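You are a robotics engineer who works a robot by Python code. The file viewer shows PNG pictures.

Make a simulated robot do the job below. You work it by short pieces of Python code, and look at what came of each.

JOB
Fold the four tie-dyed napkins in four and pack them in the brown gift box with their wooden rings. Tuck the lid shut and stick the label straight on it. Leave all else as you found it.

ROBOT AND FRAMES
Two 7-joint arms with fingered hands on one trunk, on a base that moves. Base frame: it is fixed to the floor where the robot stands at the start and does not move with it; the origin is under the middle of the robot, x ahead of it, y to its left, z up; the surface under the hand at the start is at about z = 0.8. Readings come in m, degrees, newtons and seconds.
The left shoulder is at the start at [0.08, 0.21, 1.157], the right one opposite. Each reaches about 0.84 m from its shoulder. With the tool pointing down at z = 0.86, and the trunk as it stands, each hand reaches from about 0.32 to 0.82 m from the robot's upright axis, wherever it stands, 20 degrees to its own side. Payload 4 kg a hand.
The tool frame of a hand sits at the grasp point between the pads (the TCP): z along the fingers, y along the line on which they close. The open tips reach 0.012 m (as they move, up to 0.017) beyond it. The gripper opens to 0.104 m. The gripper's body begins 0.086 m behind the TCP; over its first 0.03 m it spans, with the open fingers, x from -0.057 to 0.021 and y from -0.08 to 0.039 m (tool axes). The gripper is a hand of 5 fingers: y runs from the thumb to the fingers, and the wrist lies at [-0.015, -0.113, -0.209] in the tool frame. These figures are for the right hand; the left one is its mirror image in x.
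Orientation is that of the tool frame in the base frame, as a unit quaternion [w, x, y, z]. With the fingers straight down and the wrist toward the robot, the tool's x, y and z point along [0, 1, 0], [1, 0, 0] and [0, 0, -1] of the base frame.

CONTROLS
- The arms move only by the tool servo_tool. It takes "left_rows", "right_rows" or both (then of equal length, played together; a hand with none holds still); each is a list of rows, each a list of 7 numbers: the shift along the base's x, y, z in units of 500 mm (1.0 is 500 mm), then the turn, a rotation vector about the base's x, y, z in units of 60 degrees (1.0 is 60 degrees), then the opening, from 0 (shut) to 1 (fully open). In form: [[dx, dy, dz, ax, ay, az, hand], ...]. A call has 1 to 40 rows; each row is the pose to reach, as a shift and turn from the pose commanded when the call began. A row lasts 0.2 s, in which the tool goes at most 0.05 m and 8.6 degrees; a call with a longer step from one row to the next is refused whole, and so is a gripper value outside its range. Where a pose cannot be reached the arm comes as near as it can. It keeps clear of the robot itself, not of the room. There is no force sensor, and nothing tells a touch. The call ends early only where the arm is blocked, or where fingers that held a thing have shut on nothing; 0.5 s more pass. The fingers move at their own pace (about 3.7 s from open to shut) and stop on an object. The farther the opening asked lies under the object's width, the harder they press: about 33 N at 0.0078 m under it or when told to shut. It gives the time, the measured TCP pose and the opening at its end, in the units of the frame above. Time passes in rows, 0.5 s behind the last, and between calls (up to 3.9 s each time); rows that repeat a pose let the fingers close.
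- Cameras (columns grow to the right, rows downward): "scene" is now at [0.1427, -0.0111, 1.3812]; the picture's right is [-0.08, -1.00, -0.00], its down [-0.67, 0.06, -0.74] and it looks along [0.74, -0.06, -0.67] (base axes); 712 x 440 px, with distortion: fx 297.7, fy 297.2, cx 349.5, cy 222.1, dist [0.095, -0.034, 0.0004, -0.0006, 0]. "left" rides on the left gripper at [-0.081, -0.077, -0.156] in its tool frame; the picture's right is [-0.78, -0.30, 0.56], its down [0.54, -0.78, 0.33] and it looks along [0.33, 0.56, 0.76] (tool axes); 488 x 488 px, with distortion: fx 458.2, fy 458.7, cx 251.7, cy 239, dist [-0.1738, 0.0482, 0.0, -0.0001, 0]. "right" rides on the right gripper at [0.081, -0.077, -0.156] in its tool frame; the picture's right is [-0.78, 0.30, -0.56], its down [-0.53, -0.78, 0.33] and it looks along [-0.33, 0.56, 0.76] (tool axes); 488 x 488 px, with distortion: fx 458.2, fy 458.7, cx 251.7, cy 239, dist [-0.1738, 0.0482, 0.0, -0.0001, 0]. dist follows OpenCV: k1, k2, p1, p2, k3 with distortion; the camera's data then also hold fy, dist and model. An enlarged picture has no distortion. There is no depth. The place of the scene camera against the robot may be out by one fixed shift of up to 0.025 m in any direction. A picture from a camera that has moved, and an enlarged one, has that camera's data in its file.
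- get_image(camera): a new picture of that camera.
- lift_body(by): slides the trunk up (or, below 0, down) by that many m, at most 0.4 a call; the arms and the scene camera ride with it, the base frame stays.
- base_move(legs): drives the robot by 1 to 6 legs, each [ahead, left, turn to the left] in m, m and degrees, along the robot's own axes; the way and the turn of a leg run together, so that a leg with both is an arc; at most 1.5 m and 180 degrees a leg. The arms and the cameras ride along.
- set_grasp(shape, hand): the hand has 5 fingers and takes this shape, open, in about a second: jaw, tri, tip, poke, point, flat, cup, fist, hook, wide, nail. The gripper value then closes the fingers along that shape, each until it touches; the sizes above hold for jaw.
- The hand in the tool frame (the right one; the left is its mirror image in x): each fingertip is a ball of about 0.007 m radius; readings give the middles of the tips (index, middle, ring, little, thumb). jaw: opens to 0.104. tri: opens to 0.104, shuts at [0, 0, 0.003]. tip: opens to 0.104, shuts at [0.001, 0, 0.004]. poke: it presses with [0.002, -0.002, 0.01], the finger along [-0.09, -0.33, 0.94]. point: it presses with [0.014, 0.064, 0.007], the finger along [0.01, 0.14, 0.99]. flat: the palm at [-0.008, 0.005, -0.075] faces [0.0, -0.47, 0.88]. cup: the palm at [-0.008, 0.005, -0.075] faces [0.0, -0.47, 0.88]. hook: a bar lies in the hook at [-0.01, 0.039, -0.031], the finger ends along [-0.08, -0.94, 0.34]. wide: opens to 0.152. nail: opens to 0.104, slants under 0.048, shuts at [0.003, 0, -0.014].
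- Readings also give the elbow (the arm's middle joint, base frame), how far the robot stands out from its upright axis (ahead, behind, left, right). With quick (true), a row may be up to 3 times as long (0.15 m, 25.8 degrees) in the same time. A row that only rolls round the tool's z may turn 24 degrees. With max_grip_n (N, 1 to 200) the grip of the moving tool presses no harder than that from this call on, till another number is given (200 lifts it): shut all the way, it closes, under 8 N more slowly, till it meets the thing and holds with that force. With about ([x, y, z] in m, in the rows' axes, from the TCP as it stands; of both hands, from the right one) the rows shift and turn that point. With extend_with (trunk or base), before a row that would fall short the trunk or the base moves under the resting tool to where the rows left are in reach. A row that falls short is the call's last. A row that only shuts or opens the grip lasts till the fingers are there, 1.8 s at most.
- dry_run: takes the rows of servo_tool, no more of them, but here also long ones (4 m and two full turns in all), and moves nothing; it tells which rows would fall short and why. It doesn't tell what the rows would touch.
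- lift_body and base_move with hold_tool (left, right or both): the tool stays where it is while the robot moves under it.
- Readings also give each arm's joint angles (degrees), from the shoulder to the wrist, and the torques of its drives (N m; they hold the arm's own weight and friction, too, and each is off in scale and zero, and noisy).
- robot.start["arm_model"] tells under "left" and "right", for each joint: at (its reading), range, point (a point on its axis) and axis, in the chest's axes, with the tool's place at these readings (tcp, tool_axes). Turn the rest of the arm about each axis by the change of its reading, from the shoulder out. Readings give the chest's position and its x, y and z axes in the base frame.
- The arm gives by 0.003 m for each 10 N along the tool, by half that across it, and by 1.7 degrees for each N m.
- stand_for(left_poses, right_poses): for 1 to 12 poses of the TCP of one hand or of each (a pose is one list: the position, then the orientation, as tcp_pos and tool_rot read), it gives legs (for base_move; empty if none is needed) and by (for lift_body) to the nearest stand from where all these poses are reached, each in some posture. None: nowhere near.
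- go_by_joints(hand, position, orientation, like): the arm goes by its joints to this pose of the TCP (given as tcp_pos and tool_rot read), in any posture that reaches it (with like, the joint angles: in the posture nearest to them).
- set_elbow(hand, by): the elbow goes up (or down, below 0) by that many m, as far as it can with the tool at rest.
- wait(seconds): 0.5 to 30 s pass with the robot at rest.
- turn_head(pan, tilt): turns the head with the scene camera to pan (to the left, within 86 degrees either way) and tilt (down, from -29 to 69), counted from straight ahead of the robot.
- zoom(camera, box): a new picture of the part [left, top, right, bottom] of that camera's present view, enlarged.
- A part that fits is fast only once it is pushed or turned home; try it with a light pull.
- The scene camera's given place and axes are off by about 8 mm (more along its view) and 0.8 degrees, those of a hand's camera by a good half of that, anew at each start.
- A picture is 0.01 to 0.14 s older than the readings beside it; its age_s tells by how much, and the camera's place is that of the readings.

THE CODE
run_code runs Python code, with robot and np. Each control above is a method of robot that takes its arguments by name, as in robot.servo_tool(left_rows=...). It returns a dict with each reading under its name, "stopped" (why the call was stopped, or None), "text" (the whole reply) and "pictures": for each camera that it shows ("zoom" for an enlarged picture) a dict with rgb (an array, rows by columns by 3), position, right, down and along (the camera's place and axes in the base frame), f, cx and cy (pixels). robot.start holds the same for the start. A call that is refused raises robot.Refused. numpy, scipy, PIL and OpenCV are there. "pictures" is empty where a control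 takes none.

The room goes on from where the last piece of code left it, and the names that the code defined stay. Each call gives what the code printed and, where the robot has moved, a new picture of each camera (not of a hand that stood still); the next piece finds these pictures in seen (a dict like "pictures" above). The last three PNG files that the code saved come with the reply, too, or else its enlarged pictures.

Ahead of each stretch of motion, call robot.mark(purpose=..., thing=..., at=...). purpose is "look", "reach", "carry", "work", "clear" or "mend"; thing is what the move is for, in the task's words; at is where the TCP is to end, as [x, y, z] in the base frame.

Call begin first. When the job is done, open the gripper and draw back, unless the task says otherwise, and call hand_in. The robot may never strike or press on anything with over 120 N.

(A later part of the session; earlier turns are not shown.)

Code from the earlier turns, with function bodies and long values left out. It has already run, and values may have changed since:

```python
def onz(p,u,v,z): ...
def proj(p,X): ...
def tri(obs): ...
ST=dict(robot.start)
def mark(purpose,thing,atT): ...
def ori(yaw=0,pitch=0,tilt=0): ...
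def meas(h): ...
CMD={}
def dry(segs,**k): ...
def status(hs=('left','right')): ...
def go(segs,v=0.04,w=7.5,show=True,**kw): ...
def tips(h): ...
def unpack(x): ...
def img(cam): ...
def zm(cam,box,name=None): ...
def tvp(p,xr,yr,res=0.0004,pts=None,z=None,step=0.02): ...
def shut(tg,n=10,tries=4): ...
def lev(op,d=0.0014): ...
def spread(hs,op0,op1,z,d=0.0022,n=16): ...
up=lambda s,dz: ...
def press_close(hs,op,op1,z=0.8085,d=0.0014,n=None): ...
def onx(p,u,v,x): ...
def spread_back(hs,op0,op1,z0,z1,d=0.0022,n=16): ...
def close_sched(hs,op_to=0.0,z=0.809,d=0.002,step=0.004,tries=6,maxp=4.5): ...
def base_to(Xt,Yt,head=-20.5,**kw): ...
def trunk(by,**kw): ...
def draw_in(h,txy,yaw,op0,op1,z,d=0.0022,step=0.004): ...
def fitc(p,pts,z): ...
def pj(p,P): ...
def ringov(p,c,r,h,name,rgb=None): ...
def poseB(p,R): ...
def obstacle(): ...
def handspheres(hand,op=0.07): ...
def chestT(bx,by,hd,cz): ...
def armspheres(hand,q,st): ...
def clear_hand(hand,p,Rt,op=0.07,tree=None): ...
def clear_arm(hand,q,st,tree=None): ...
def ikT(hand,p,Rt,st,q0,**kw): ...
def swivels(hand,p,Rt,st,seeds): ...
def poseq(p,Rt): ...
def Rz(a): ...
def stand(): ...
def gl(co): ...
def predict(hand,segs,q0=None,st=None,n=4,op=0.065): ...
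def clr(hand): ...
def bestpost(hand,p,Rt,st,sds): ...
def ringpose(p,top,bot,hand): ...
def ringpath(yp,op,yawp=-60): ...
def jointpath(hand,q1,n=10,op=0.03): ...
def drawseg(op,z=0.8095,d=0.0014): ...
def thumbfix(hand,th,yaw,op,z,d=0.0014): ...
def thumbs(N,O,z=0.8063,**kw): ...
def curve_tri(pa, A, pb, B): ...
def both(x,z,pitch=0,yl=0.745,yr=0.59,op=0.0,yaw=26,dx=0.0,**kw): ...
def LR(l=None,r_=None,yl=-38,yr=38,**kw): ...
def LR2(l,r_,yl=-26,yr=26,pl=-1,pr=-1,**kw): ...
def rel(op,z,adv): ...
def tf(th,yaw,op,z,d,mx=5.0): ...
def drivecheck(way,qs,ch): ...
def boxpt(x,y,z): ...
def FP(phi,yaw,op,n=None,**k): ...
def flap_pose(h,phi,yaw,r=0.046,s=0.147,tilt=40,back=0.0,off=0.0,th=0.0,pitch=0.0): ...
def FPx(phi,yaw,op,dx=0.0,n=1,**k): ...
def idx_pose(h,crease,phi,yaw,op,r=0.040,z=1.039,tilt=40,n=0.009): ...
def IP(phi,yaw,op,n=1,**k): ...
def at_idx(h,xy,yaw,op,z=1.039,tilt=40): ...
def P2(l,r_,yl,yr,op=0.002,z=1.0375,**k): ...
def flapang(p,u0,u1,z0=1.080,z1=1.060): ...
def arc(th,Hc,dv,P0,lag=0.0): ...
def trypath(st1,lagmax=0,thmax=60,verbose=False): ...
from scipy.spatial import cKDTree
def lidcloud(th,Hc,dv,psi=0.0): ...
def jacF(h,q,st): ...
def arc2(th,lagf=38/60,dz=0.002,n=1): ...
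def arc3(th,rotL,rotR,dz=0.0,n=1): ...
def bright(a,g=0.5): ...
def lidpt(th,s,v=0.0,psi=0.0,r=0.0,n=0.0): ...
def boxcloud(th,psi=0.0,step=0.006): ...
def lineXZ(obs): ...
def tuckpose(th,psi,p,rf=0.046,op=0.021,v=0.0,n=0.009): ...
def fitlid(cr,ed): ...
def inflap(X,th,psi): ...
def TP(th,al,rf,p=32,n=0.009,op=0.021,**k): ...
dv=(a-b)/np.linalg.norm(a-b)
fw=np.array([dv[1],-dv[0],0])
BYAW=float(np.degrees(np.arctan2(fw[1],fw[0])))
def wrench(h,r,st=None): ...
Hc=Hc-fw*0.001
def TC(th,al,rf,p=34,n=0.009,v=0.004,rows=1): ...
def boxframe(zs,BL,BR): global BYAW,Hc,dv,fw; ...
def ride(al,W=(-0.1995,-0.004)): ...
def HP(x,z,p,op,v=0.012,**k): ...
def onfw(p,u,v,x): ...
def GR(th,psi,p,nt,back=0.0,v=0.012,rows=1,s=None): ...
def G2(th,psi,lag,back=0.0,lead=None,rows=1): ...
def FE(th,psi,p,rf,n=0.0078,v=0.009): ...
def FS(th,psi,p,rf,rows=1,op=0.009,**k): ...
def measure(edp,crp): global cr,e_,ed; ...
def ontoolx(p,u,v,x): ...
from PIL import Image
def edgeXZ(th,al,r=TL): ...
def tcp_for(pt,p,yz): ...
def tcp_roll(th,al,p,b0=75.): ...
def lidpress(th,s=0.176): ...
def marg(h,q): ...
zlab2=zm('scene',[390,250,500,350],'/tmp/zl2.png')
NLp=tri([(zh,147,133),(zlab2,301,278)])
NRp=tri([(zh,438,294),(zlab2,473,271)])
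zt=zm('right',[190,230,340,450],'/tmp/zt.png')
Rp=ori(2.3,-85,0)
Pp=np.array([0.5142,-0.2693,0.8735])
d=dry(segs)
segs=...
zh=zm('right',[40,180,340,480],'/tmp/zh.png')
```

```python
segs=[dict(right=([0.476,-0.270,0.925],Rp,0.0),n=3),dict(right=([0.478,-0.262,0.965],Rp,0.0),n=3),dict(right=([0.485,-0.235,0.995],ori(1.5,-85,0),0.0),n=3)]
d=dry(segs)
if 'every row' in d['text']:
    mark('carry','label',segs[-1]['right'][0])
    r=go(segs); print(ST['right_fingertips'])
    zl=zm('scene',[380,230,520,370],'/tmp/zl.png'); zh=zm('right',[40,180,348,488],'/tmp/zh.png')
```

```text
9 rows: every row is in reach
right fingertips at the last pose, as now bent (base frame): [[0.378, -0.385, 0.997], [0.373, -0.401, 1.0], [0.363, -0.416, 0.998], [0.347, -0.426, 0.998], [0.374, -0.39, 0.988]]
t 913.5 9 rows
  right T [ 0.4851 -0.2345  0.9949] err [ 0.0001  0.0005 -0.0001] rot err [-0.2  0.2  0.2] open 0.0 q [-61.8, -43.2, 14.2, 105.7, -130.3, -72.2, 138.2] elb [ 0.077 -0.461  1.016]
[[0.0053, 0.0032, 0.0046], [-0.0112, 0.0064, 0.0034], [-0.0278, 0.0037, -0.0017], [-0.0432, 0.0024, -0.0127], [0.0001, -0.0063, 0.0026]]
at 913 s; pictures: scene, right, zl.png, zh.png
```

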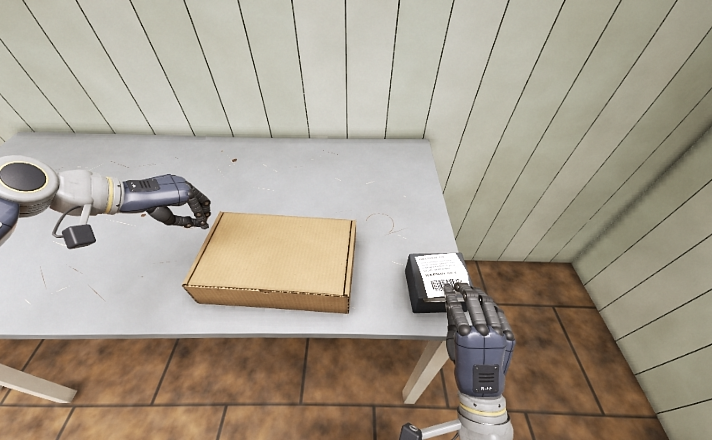

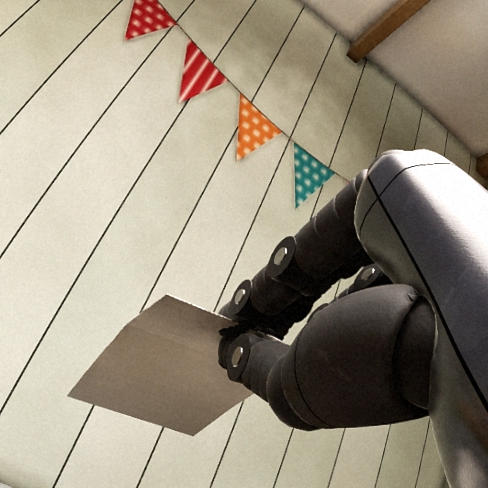

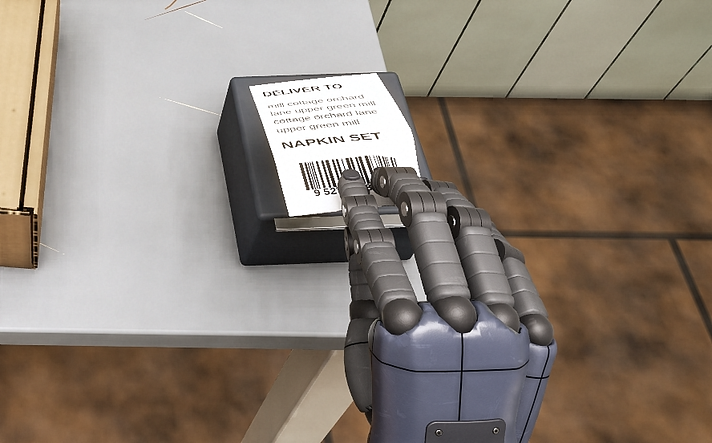

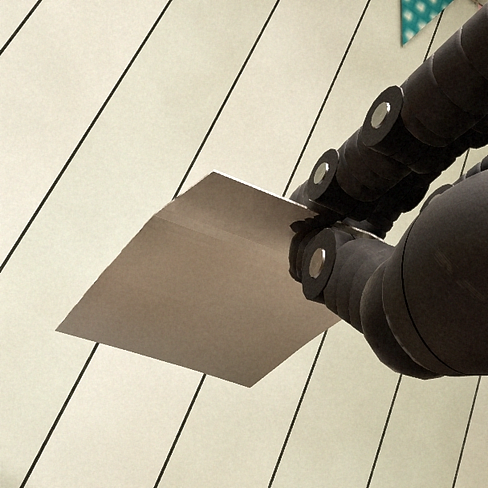

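```python
Pm,Rm=meas('right')
LB={}
for n,(a1,a2) in dict(NL=((213,171),(289,216)),FL=((55,330),(249,85)),FR=((250,386),(377,72))).items():
    p_,e_=tri([(zh,*a1),(zl,*a2)]); LB[n]=p_; print(n,p_.round(4),e_,'rel',(p_-Pm).round(4),'tool',(Rm.T@(p_-Pm)).round(4))
print('width',np.linalg.norm(LB['FL']-LB['FR']),'chord',np.linalg.norm(LB['FL']-LB['NL']))
d_=LB['FL']-LB['FR']; print('far edge yaw',np.degrees(np.arctan2(-d_[0],d_[1])),'roll',np.degrees(np.arcsin(d_[2]/np.linalg.norm(d_))))
d_=LB['FL']-LB['NL']; print('left chord yaw',np.degrees(np.arctan2(d_[1],d_[0])),'slope',np.degrees(np.arcsin(d_[2]/np.linalg.norm(d_))))
zl3=zm('scene',[410,245,475,305],'/tmp/zl3.png')
```

```text
NL [ 0.478  -0.1963  0.9885] [0.0003, 0.0003] rel [-0.0072  0.0382 -0.0064] tool [ 0.0384 -0.0068 -0.0054]
FL [ 0.5855 -0.1977  0.9471] [0.0002, 0.0002] rel [ 0.1004  0.0367 -0.0478] tool [ 0.0338 -0.0383  0.1053]
FR [ 0.5883 -0.2743  0.9575] [0.0002, 0.0002] rel [ 0.1032 -0.0399 -0.0374] tool [-0.0429 -0.0281  0.1049]
width 0.07733852048385927 chord 0.11524643580291709
far edge yaw 2.084228572779284 roll -7.730284503688918
left chord yaw -0.7796012265470148 slope -21.04209493232687
at 913 s; pictures: zl3.png
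```

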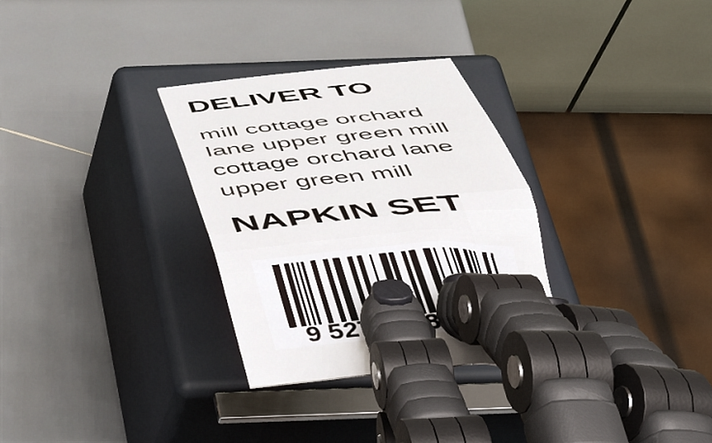

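```python
wT=Rm.T@(LB['FL']-LB['FR']); wT/=np.linalg.norm(wT)
NCt=Rm.T@(LB['NL']-Pm)-0.0386*wT; FCt=Rm.T@((LB['FL']+LB['FR'])/2-Pm); print(wT,NCt,FCt)
zs=zm('scene',[170,195,370,325],'/tmp/z.png')
```

```text
[ 0.9913 -0.1317  0.0059] [ 0.0001 -0.0017 -0.0057] [-0.0045 -0.0332  0.1051]
at 913 s; pictures: z.png
```

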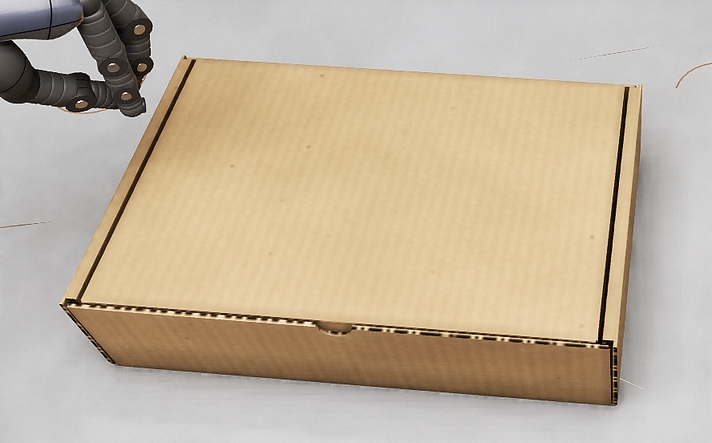

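```python
LC={n:onz(zs,u,v,0.887) for n,(u,v) in dict(BL=(196,59),BR=(625,86),FR=(599,342),FL=(81,301)).items()}
for n in LC: print(n,LC[n].round(4))
LCc=np.mean(list(LC.values()),0)
yw=[float(np.degrees(np.arctan2(*(d_[::-1])))) for d_ in ((LC['BL']-LC['FL'])[:2],(LC['BR']-LC['FR'])[:2])]+[float(np.degrees(np.arctan2(*(d_[::-1]))))-90 for d_ in ((LC['BL']-LC['BR'])[:2],(LC['FL']-LC['FR'])[:2])]
print(LCc.round(4),np.round(yw,2))
boxframe(zs,(184,56),(641,86)); print(Hc,BYAW,fw,dv)
pl=img('left'); 
for n in ('BR','BL'): print(n,np.round(proj(pl,LC[n]),1))
Image.fromarray(pl['rgb']).resize((976,976),Image.LANCZOS).save('/tmp/l.png')
```

```text
BL [0.7567 0.2417 0.887 ]
BR [ 0.7316 -0.0725  0.887 ]
FR [ 0.5323 -0.0571  0.887 ]
FL [0.5584 0.2577 0.887 ]
[0.6447 0.0925 0.887 ] [-4.6  -4.43 -4.57 -4.74]
hinge [0.7419 0.0833 0.889 ] -4.78 0.3353
[0.7419 0.0833 0.889 ] -4.7821400125347555 [ 0.9965 -0.0834  0.    ] [0.0834 0.9965 0.    ]
BR [[354.8  58.6]]
BL [[210.8 380.6]]
at 913 s; pictures: l.png
```

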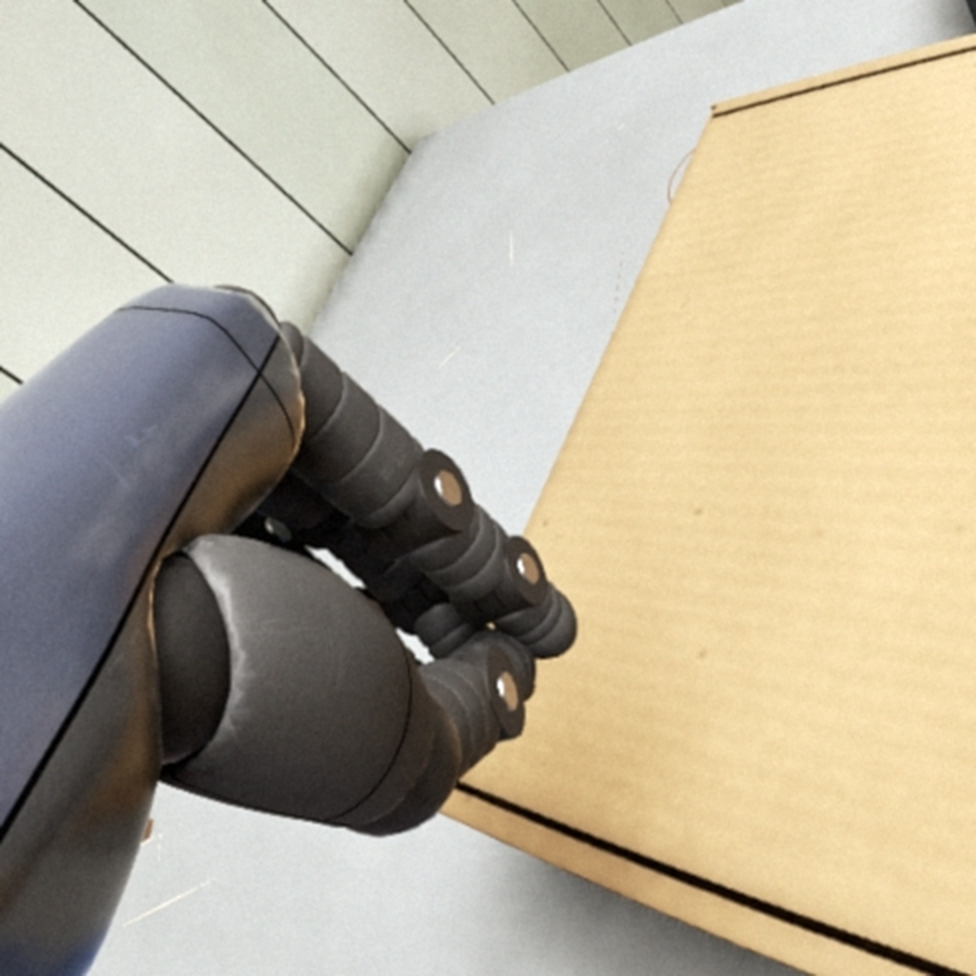

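```python
zq=np.array([0,0,1.])-wT*wT[2]; zq/=np.linalg.norm(zq); Ql=np.column_stack([wT,np.cross(zq,wT),zq])
FCv=Ql.T@FCt; NCv=Ql.T@NCt; print(FCv,NCv)
LY=-4.6; lf=np.array([np.cos(np.radians(LY)),np.sin(np.radians(LY)),0]); lv=np.array([-lf[1],lf[0],0])
Ft=LCc+0.0577*lf
def Rlab(p,yaw=None): return ori(LY if yaw is None else yaw,-p,0)@Ql.T
Phov=Ft+np.array([0,0,0.012])-ori(LY,-75,0)@FCv; print(Phov)
segs=[dict(right=([0.525,-0.09,1.0],Rlab(81,-1),0.0),n=5),dict(right=([0.585,0.055,0.985],Rlab(76.5,-4),0.0),n=5),dict(right=(Phov+np.array([-0.004,-0.006,0.008]),Rlab(75),0.0),n=2),dict(right=(Phov,Rlab(75),0.0),n=2)]
OB=cKDTree(boxcloud(90,90))
print('clear at hover',clear_hand('right',Phov,Rlab(75),0.0))
for p,h in ((75,0.0595),(68,0.04),(62,0.03),(58,0.026),(55,0.023)):
    P_=Ft-0.098*lf+np.array([0,0,h]); print(p,h,clear_hand('right',P_,Rlab(p),0.0),clear_hand('right',P_,Rlab(p),0.01))
d=dry(segs)
if 'every row' in d['text']:
    mark('carry','label',Phov)
    r=go(segs); print(ST['right_fingertips'])
    zl=zm('scene',[225,195,335,285],'/tmp/zl.png'); zh=zm('right',[40,180,348,488],'/tmp/zh.png'); pl=img('left'); Image.fromarray(pl['rgb']).resize((976,976),Image.LANCZOS).save('/tmp/l.png')
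```

```text
[ 0.0005 -0.0335  0.1051] [ 0.0003 -0.0017 -0.0057]
[0.6097 0.0948 0.9586]
clear at hover (np.float64(0.024119726109085828), np.float64(0.06137552913914501))
75 0.0595 (np.float64(0.012863924524567756), np.float64(0.04928519174615531)) (np.float64(0.012863924524567756), np.float64(0.04928519174615531))
68 0.04 (np.float64(0.003718780378489335), np.float64(0.058400623254020956)) (np.float64(0.003718780378489335), np.float64(0.058400623254020956))
62 0.03 (np.float64(0.00256108517564203), np.float64(0.07326961088203343)) (np.float64(0.00256108517564203), np.float64(0.07326961088203343))
58 0.026 (np.float64(0.0038767499001018876), np.float64(0.08588120237733032)) (np.float64(0.003876273276351417), np.float64(0.08588120237733032))
55 0.023 (np.float64(0.004748238173540149), np.float64(0.08869331329581998)) (np.float64(0.00112886911038668), np.float64(0.08852888337217923))
14 rows: every row is in reach
right fingertips at the last pose, as now bent (base frame): [[0.611, -0.121, 0.961], [0.604, -0.137, 0.962], [0.592, -0.149, 0.958], [0.575, -0.158, 0.958], [0.606, -0.124, 0.951]]
t 916.9 14 rows
  right T [0.6099 0.0955 0.9583] err [ 0.0002  0.0008 -0.0003] rot err [ 0.1 -0.1  0.1] open 0.0 q [-62.0, 29.3, -2.5, 47.9, -114.2, -79.6, 116.7] elb [ 0.247 -0.156  0.95 ]
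[[0.0061, 0.0016, 0.0041], [-0.0112, 0.0064, 0.0034], [-0.0278, 0.0037, -0.0017], [-0.0432, 0.0024, -0.0127], [0.0007, -0.0074, 0.0023]]
at 917 s; pictures: scene, right, zl.png, zh.png, l.png
```

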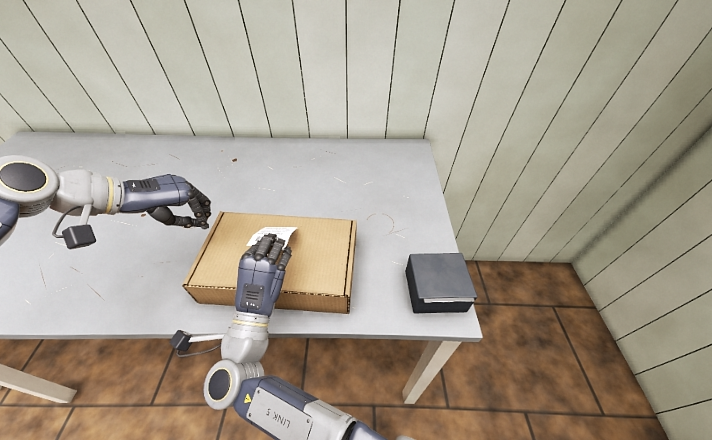

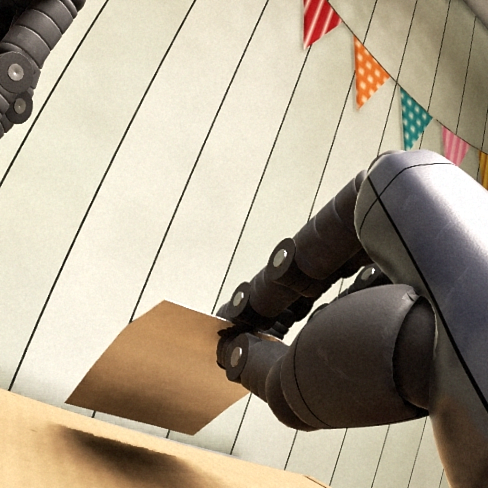

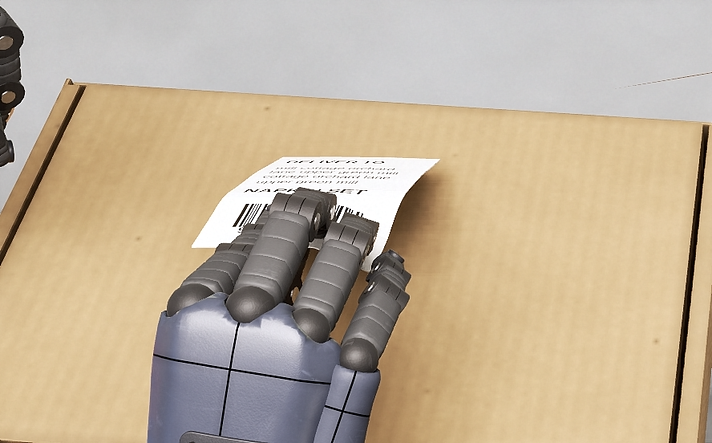

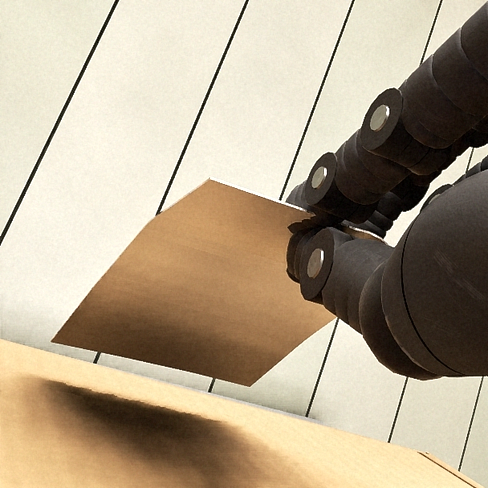

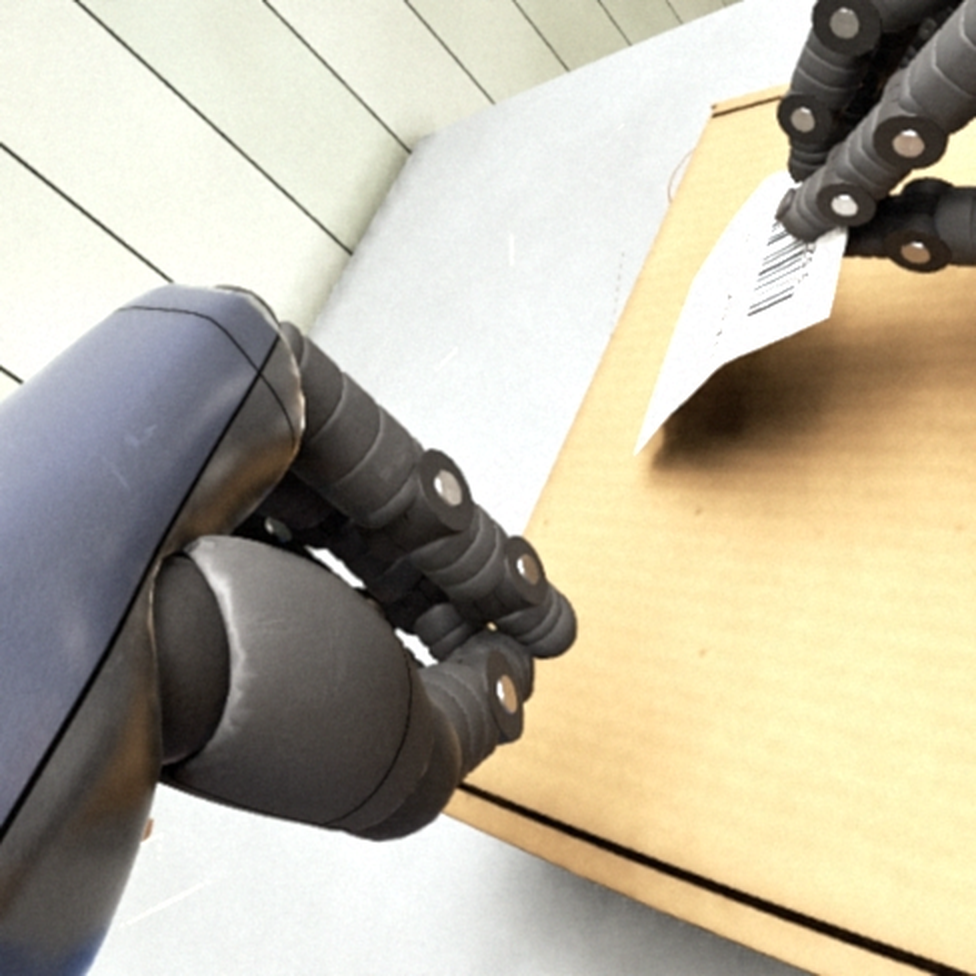

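```python
Pm,Rm=meas('right')
obs=dict(FL=[(zh,51,342),(zl,282,157),(pl,317.5,228)],FR=[(zh,250,386),(zl,440,158)],NL=[(zh,210,179),(zl,191,247),(pl,415.5,158)])
for n in obs:
    p_,e_=tri(obs[n]); LB[n]=p_; print(n,p_.round(4),e_,'box f,v',round((p_-LCc)@lf,4),round((p_-LCc)@lv,4),'| 2 cams',tri(obs[n][:2])[0].round(4))
L2={n:tri(obs[n][:2])[0] for n in obs}
for L_ in (LB,L2):
    d_=L_['FL']-L_['FR']; print('width',np.linalg.norm(d_),'far edge yaw',np.degrees(np.arctan2(-d_[0],d_[1])),'roll',np.degrees(np.arcsin(d_[2]/np.linalg.norm(d_))))
    c_=L_['FL']-L_['NL']; print('left chord',np.linalg.norm(c_),'yaw',np.degrees(np.arctan2(c_[1],c_[0])),'slope',np.degrees(np.arcsin(c_[2]/np.linalg.norm(c_))),'angle to width',np.degrees(np.arccos(c_@d_/np.linalg.norm(c_)/np.linalg.norm(d_))))
```

```text
FL [0.7005 0.1286 0.8969] [0.0012, 0.0012, 0.0012] box f,v 0.0527 0.0405 | 2 cams [0.7014 0.1292 0.896 ]
FR [0.698  0.0525 0.8994] [0.0011, 0.0011] box f,v 0.0563 -0.0356 | 2 cams [0.698  0.0525 0.8994]
NL [0.6036 0.1354 0.9568] [0.0014, 0.001, 0.0016] box f,v -0.0445 0.0395 | 2 cams [0.6051 0.1361 0.9561]
width 0.07618577907427439 far edge yaw -1.8871429443222547 roll -1.9249343425667005
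left chord 0.1141559067039506 yaw -4.062010453627062 slope -31.70471612740247 angle to width 90.83740604697135
width 0.07685719992331065 far edge yaw -2.5760370915243995 roll -2.568760618874216
left chord 0.11372849467073984 yaw -4.1138120627448505 slope -31.890433024583533 angle to width 89.94758164699718
at 917 s; pictures: none, as the robot has not moved
```

```python
wW=(LB['FL']-LB['FR'])+(L2['FL']-L2['FR']); wW/=np.linalg.norm(wW)
cW=(LB['FL']-LB['NL'])+(L2['FL']-L2['NL']); cW/=np.linalg.norm(cW)
wW=wW-cW*(wW@cW)*0.7; wW/=np.linalg.norm(wW)
wT=Rm.T@wW; zq=np.array([0,0,1.])-wT*wT[2]; zq/=np.linalg.norm(zq); Ql=np.column_stack([wT,np.cross(zq,wT),zq])
Fm=((LB['FL']+L2['FL'])/2+LB['FR'])/2; FCv=Ql.T@(Rm.T@(Fm-Pm)); print(wT,FCv, ori(LY,-75,0)@FCv)
voff=-FCv[0]
def LP(h,dist,p,**k): return dict(right=(Ft-dist*lf+voff*lv+np.array([0,0,h]),Rlab(p),0.0),**k)
rel=ori(LY,-75,0)@FCv; h0=-rel[2]; d0=rel@lf; print(h0,d0)
segs=[LP(h0+0.007,d0,75,n=2),LP(h0,d0,75,n=2),LP(0.053,0.096,72,n=2),LP(0.045,0.0998,69,n=2),LP(0.038,0.1015,65,n=2),LP(0.032,0.1018,61,n=2)]
RLp=ori(-80,-12,0); PLh=LCc+0.040*lf+0.045*lv+np.array([0,0,0.062])
pl0,Rl0=CMD['left'][0].copy(),CMD['left'][1]
for i,s_ in enumerate(segs):
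    t=(i+1)/len(segs); t=t*t*(3-2*t); s_['left']=(pl0+(PLh-pl0)*t,ori(-55-25*t,-15+3*t,0),0.0)
print(clear_hand('right',segs[-1]['right'][0],segs[-1]['right'][1],0.0))
d=dry(segs)
if 'every row' in d['text']:
    mark('carry','label',segs[-1]['right'][0])
    r=go(segs); print(ST['right_fingertips'])
    zl=zm('scene',[225,195,335,285],'/tmp/zl.png'); zh=zm('right',[40,180,348,488],'/tmp/zh.png'); pl=img('left'); Image.fromarray(pl['rgb']).resize((976,976),Image.LANCZOS).save('/tmp/l.png')
```

```text
[ 0.983  -0.1827 -0.0171] [ 0.0015 -0.0351  0.1023] [ 0.0896 -0.0057 -0.0604]
0.06035362829025236 0.08972707865499667
(np.float64(0.007587094980304982), np.float64(0.07949655270365252))
12 rows: every row is in reach
left fingertips at the last pose, as now bent (base frame): [[0.685, -0.116, 0.944], [0.703, -0.122, 0.945], [0.719, -0.123, 0.948], [0.733, -0.126, 0.961], [0.697, -0.113, 0.948]]
right fingertips at the last pose, as now bent (base frame): [[0.603, -0.119, 0.919], [0.596, -0.135, 0.92], [0.582, -0.146, 0.918], [0.565, -0.154, 0.92], [0.596, -0.119, 0.911]]
t 919.7 12 rows
  left T [0.6889 0.1353 0.9483] err [ 0.0007  0.0012 -0.0007] rot err [-0.1  0.1 -0.1] open 0.0011 q [42.9, 73.8, -80.1, 54.1, 118.8, -73.8, -78.0] elb [0.382 0.36  1.134]
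  right T [0.6007 0.0946 0.919 ] err [0.0001 0.0001 0.    ] rot err [-0.  -0.   0.1] open 0.0 q [-66.8, 29.3, 2.0, 51.5, -100.8, -78.4, 109.9] elb [ 0.236 -0.151  0.949]
[[0.0061, 0.0016, 0.0041], [-0.0112, 0.0064, 0.0034], [-0.0278, 0.0037, -0.0017], [-0.0432, 0.0024, -0.0127], [0.0007, -0.0074, 0.0023]]
at 920 s; pictures: scene, right, left, zl.png, zh.png, l.png
```

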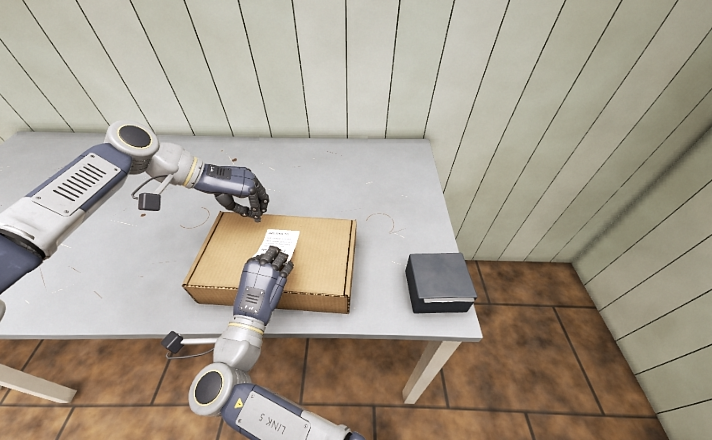

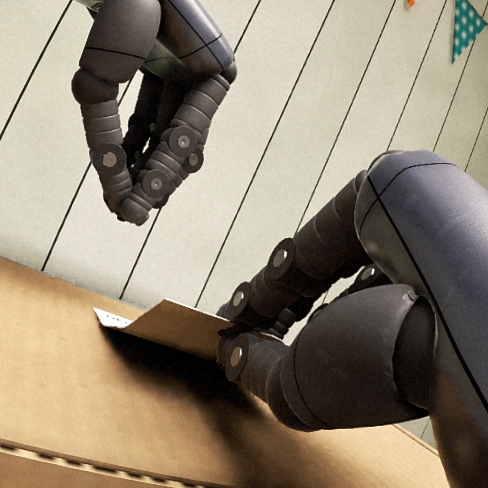

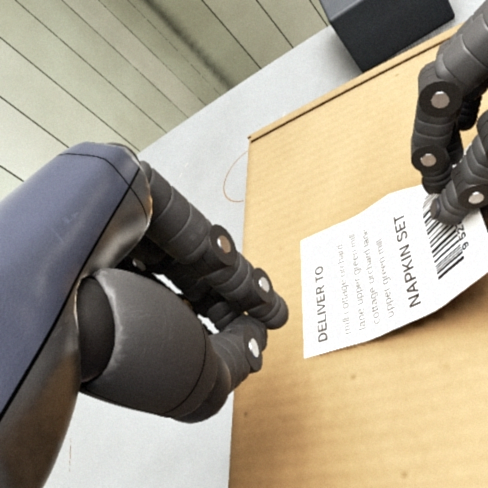

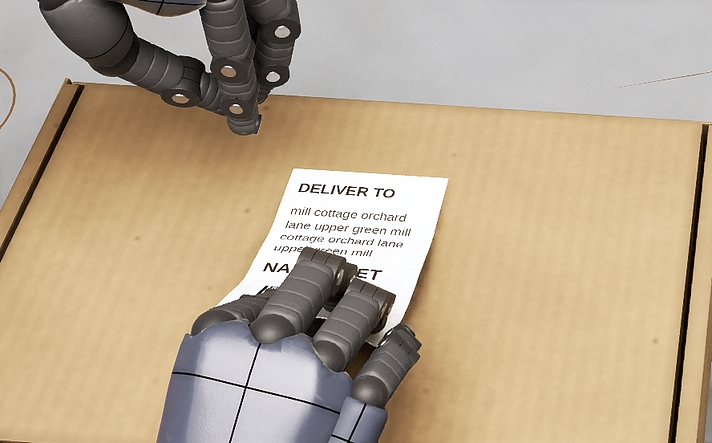

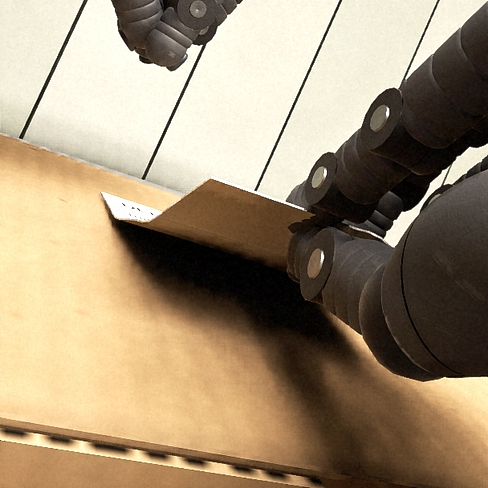

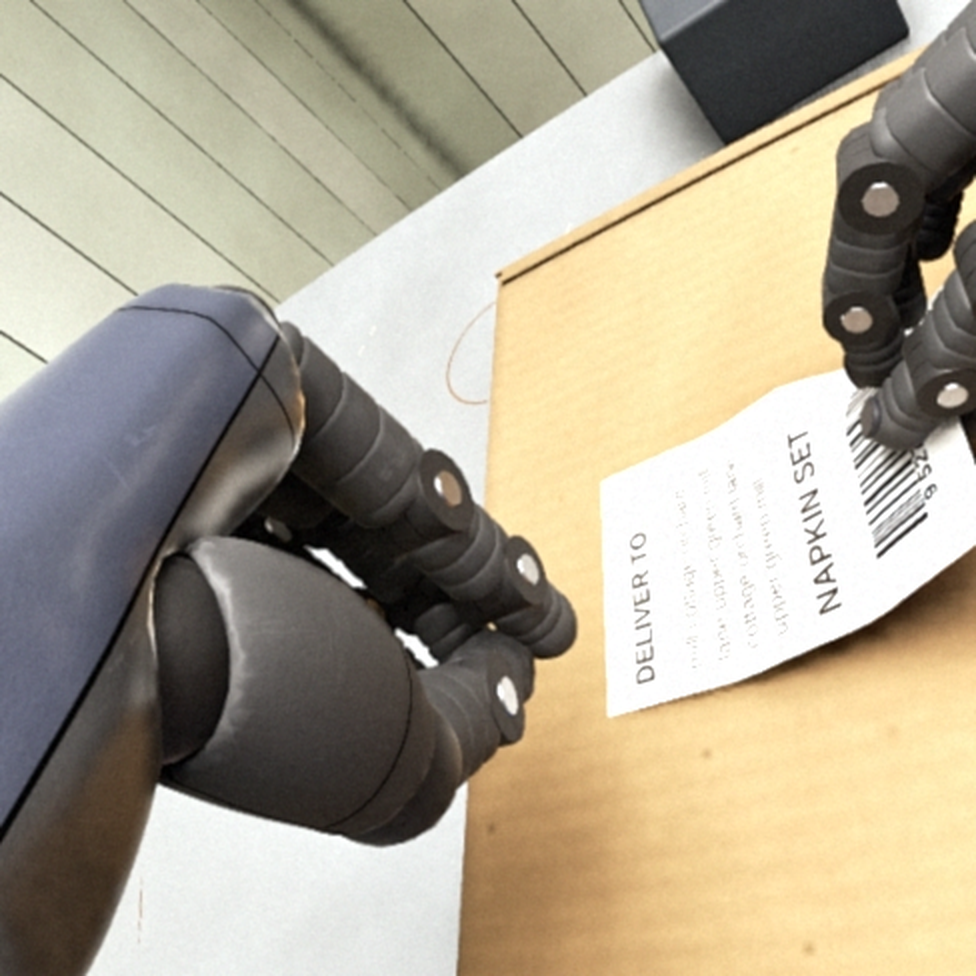

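```python
def yawof(a_,b_): d_=a_-b_; return float(np.degrees(np.arctan2(-d_[0],d_[1])))
zll=zm('left',[215,215,375,375],'/tmp/zll.png')
for nm,P_,fl,fr,bl,br in (('left',pl,(304.5,358),(300.5,240),(229.5,480),(250,143)),('scene',zl,(293,168),(448,178),(87,85),(700,124))):
    a1,a2,b1,b2=[onz(P_,*uv,0.887) for uv in (fl,fr,bl,br)]
    print(nm,'label',round(yawof(a1,a2),2),'lid',round(yawof(b1,b2),2),'w',np.linalg.norm(a1-a2).round(4),'f,v',((a1+a2)/2-LCc)@lf,((a1+a2)/2-LCc)@lv)
print(tri([(pl,304.5,358),(zl,293,168),(zh,101,192)]),tri([(pl,300.5,240),(zl,448,178)]))
```

```text
left label -4.24 lid -4.75 w 0.077 f,v 0.054626328215841395 -0.0004558293861675373
scene label -4.46 lid -4.58 w 0.076 f,v 0.05484349685918538 7.576339659077682e-05
(array([0.7031, 0.126 , 0.8852]), [0.0009, 0.0008, 0.0008]) (array([0.6958, 0.05  , 0.8879]), [0.0, 0.0])
at 920 s; pictures: zll.png
```

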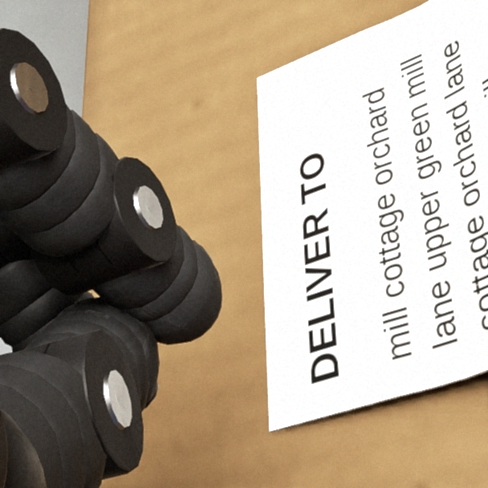

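```python
print(ST['left_fingertips'])
def LT(f,v,z,**k): return dict(left=(np.array([*(LCc+f*lf+v*lv)[:2],z]),RLp,0.0),**k)
segs=[LT(0.036,0.015,0.925,n=2),LT(0.034,0.0,0.905,n=2),LT(0.034,0.0,0.8955,n=3),LT(0.034,0.0,0.8955,n=1)]
d=dry(segs)
if 'every row' in d['text']:
    mark('work','press the label onto the lid',segs[-1]['left'][0])
    tq0=np.array(ST['left_joint torques'])
    r=go(segs); print(tips('left')); print(ST['left_fingertips']); print(tq0,ST['left_joint torques'])
    zl=zm('scene',[170,195,370,325],'/tmp/zl.png'); zh=zm('right',[0,180,308,488],'/tmp/zh.png')
```

```text
[[-0.0069, 0.0009, 0.004], [0.0117, 0.0037, 0.0042], [0.028, 0.0029, -0.0012], [0.0423, 0.0048, -0.0116], [0.0041, -0.0041, -0.001]]
8 rows: every row is in reach
left fingertips at the last pose, as now bent (base frame): [[0.66, -0.154, 0.891], [0.678, -0.161, 0.891], [0.695, -0.162, 0.895], [0.708, -0.164, 0.907], [0.672, -0.15, 0.894]]
t 921.3 8 rows
  left T [0.6792 0.09   0.8972] err [0.0006 0.0002 0.0017] rot err [-0.4 -0.2  0. ] open 0.0 q [40.6, 67.9, -83.1, 56.8, 115.9, -65.9, -77.5] elb [0.382 0.346 1.105]
[[0.6729 0.086  0.8937]
 [0.6915 0.0875 0.8939]
 [0.7072 0.0923 0.899 ]
 [0.7212 0.0952 0.9096]
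 [0.6828 0.0937 0.8965]]
[[-0.0069, 0.002, 0.004], [0.0117, 0.0037, 0.0042], [0.028, 0.0029, -0.0012], [0.0423, 0.0048, -0.0116], [0.0042, -0.0031, 0.0]]
[ 0.76 14.49  4.29  3.8   0.91  0.34  0.05] [0.77, 12.6, 2.88, 1.57, 0.13, 0.18, -0.07]
at 921 s; pictures: scene, left, zl.png, zh.png
```

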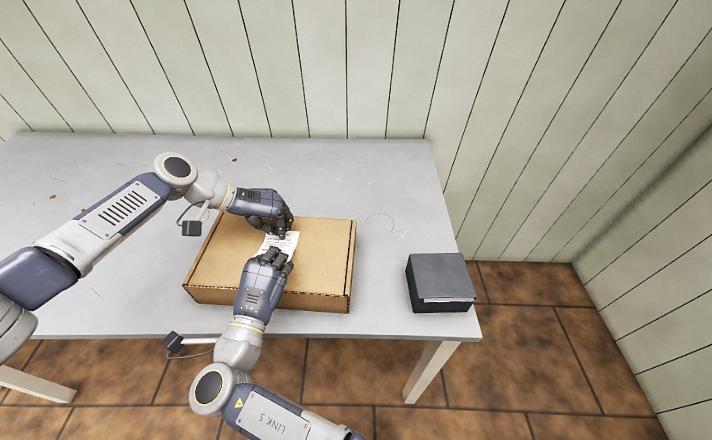

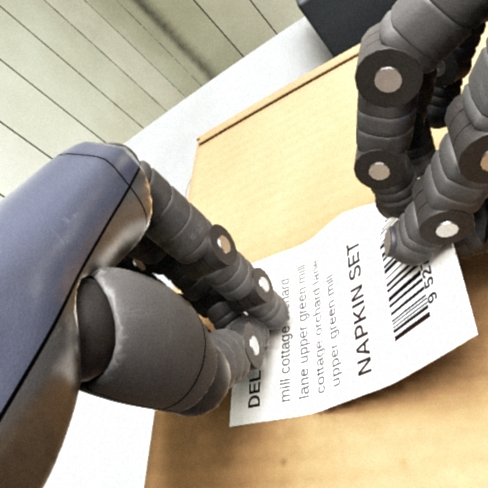

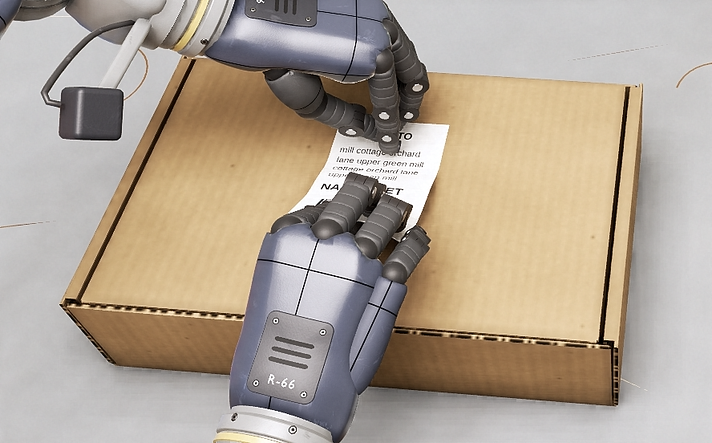

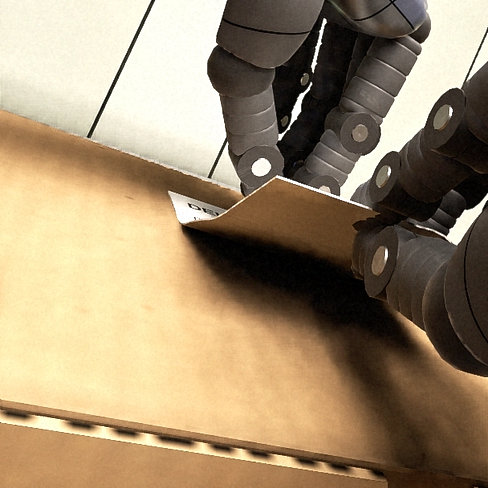

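```python
P0,R0=CMD['right'][0].copy(),CMD['right'][1]
segs=[dict(right=(P0+np.array([0,0,0.0015]),R0,0.016),n=3),dict(right=(P0-0.012*lf+np.array([0,0,0.003]),R0,0.018),n=2),dict(right=(P0-0.042*lf+np.array([0,0,0.007]),R0,0.018),n=3)]
for s_ in segs: print(clear_hand('right',*s_['right']))
mark('clear','label',segs[-1]['right'][0])
r=go(segs); status(); print(ST['right_fingertips'])
zl=zm('scene',[225,195,335,285],'/tmp/zl.png'); pl=img('left'); Image.fromarray(pl['rgb']).resize((976,976),Image.LANCZOS).save('/tmp/l.png')
```

```text
(np.float64(0.008705413266763225), np.float64(0.08099655270365247))
(np.float64(0.009347986118285839), np.float64(0.08249655270365253))
(np.float64(0.01327625792597225), np.float64(0.08649655270365253))
t 924.8 8 rows
  right T [0.5584 0.0978 0.926 ] err [-0.0004 -0.0001  0.    ] rot err [-0.1 -0.1  0.2] open 0.0192 q [-71.6, 26.7, 0.7, 56.5, -98.9, -83.6, 106.6] elb [ 0.222 -0.159  0.944]
  left T [0.679  0.0902 0.8972] err [0.0004 0.0005 0.0017] rot err [-0.4 -0.1 -0. ] open 0.0009 q [40.5, 67.8, -83.1, 56.7, 115.9, -66.0, -77.6] elb [0.382 0.345 1.105]
  right T [0.5584 0.0978 0.926 ] err [-0.0004 -0.0001  0.    ] rot err [-0.1 -0.1  0.2] open 0.0192 q [-71.6, 26.7, 0.7, 56.5, -98.9, -83.6, 106.6] elb [ 0.222 -0.159  0.944]
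[[0.0069, 0.0162, 0.0039], [-0.0112, 0.0157, 0.0039], [-0.0291, 0.0161, -0.0001], [-0.0432, 0.0187, -0.0116], [0.0003, -0.0168, 0.0022]]
at 925 s; pictures: scene, right, zl.png, l.png
```

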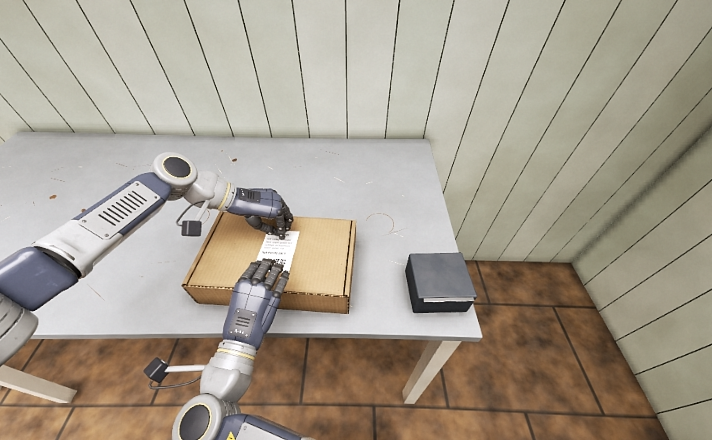

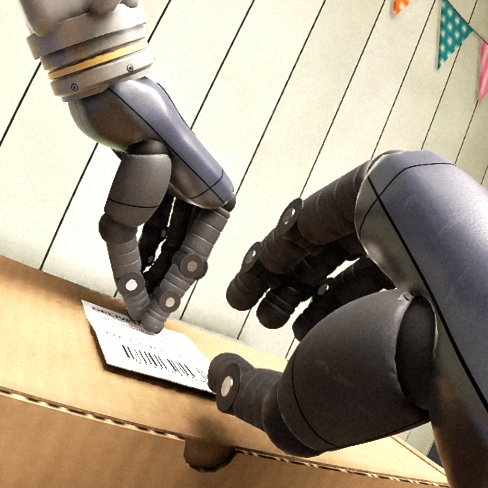

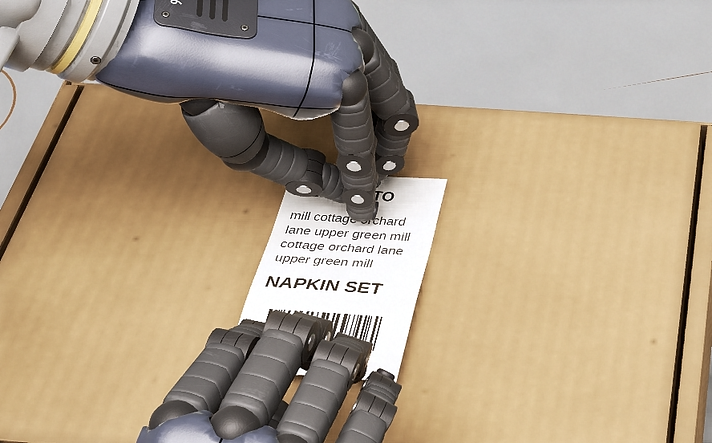

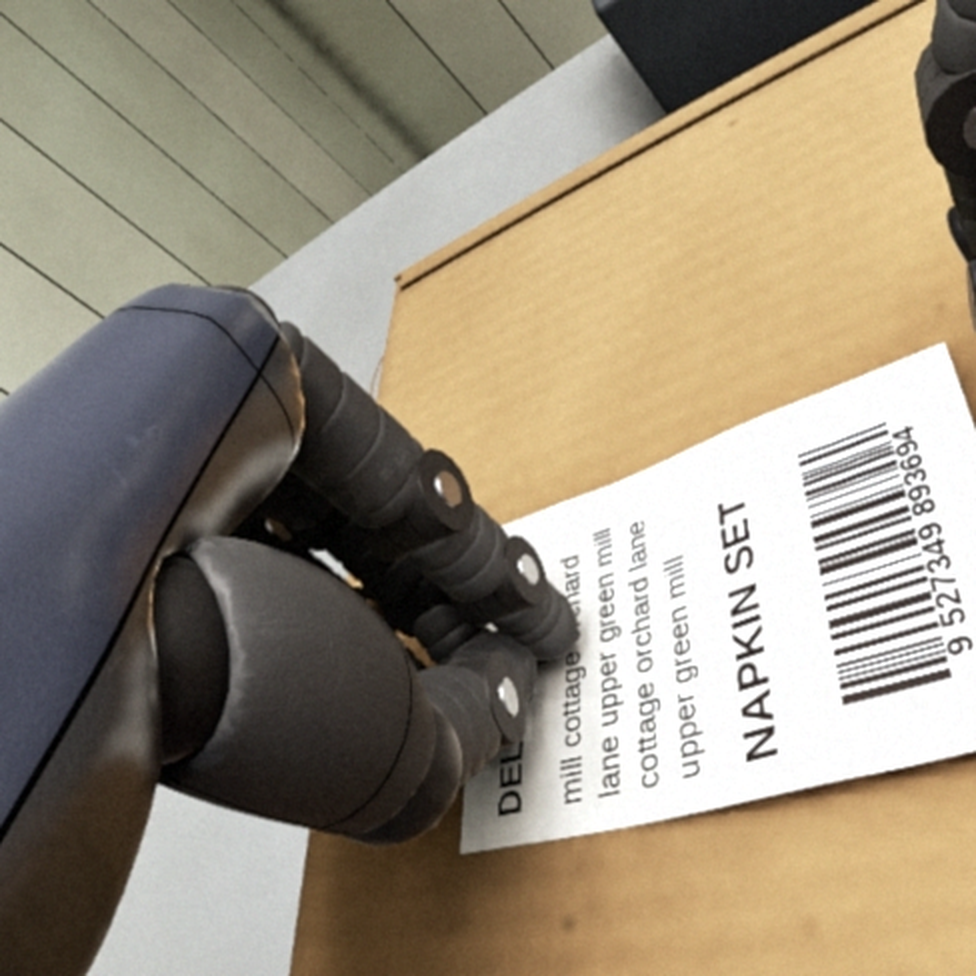

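```python
P0,R0=CMD['right'][0].copy(),CMD['right'][1]
mark('work','press the label onto the lid',LT(-0.003,0,0.894)['left'][0])
segs=[LT(0.034,0,0.8942,n=2),LT(0.032,0,0.905,n=1),LT(0.012,0,0.909,n=1),LT(-0.004,0,0.904,n=1),LT(-0.004,0,0.894,n=2),LT(-0.004,0,0.894,n=1)]
for i,s_ in enumerate(segs):
    t=min(1,(i+1)/5); s_['right']=(P0+t*(-0.05*lf-0.02*lv+np.array([0,0,0.004])),R0,0.018+0.012*t)
r=go(segs); print(tips('left')[:2], ST['left_joint torques'])
mark('work','press the label onto the lid',LT(-0.043,0,0.894)['left'][0])
segs=[LT(-0.006,0,0.905,n=1),LT(-0.026,0,0.909,n=1),LT(-0.043,0,0.904,n=1),LT(-0.043,0,0.8935,n=2),LT(-0.043,0,0.8935,n=1)]
r=go(segs); print(tips('left')[:2], ST['left_joint torques'])
zl=zm('scene',[170,195,370,325],'/tmp/zl.png'); zh=zm('right',[0,200,288,488],'/tmp/zh.png')
```

```text
t 926.7 8 rows
  left T [0.6414 0.0935 0.8956] err [0.0006 0.0008 0.0016] rot err [-0.3 -0.2  0. ] open 0.0002 q [48.4, 66.2, -86.5, 68.1, 113.5, -63.5, -73.8] elb [0.352 0.369 1.099]
  right T [0.5068 0.0819 0.9297] err [-0.0005 -0.0001 -0.0003] rot err [-0.1 -0.1  0.2] open 0.0302 q [-78.8, 20.7, 1.8, 65.1, -98.4, -89.4, 103.1] elb [ 0.201 -0.184  0.934]
[[0.6346 0.0911 0.8915]
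 [0.6533 0.0905 0.8923]] [0.62, 11.77, 2.99, 3.16, 0.42, 0.07, 0.08]
t 928.4 6 rows
  left T [0.6022 0.0966 0.8943] err [0.0003 0.0007 0.0008] rot err [-0.3 -0.2  0. ] open 0.0 q [56.1, 64.9, -90.0, 78.4, 111.1, -61.7, -70.6] elb [0.32  0.387 1.093]
[[0.5954 0.0942 0.8902]
 [0.6141 0.0936 0.891 ]] [0.0, 11.28, 3.08, 3.22, 0.48, 0.25, 0.01]
at 928 s; pictures: scene, right, left, zl.png, zh.png
```

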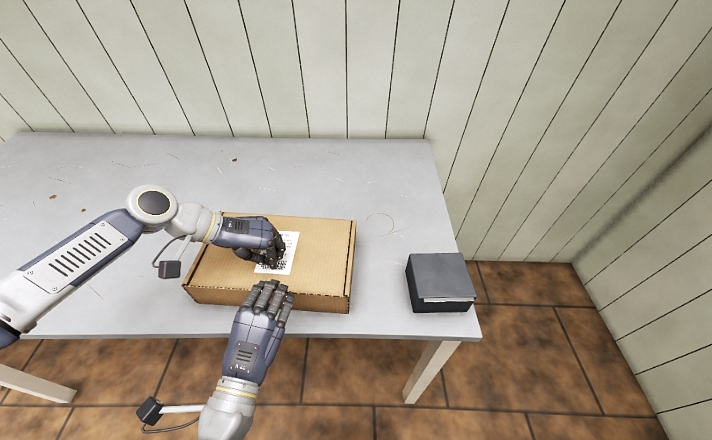

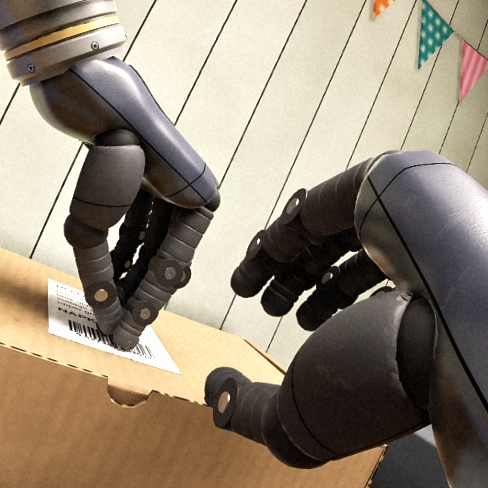

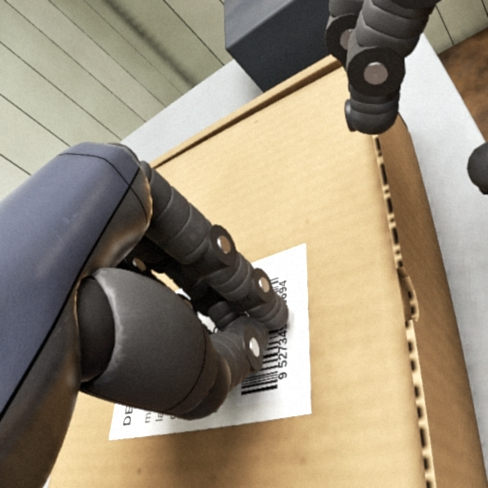

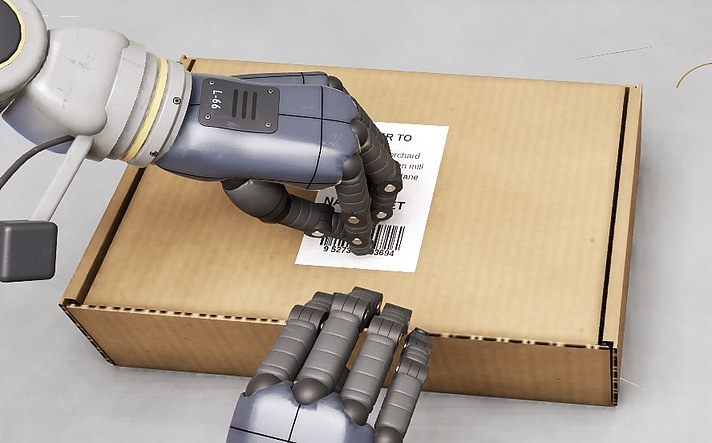

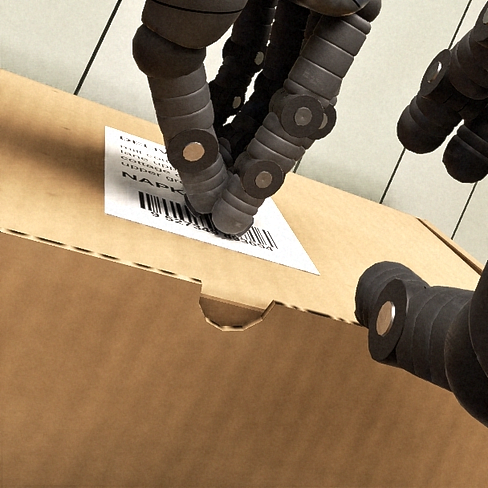

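```python
segs=[LT(-0.043,0.002,0.908,n=2),LT(-0.035,0.05,0.945,n=3)]
mark('clear','label',segs[-1]['left'][0])
r=go(segs)
zl=zm('scene',[170,195,370,325],'/tmp/zl.png'); zh=zm('right',[30,260,200,430],'/tmp/zh.png'); pl=img('left'); Image.fromarray(pl['rgb']).resize((976,976),Image.LANCZOS).save('/tmp/l.png')
```

```text
t 930.4 5 rows
  left T [0.6142 0.1452 0.9435] err [ 0.0004  0.0001 -0.0015] rot err [-0.3  0.1 -0. ] open 0.0 q [58.2, 70.6, -84.7, 75.3, 115.9, -70.4, -72.2] elb [0.317 0.4   1.119]
at 930 s; pictures: scene, left, zl.png, zh.png, l.png
```

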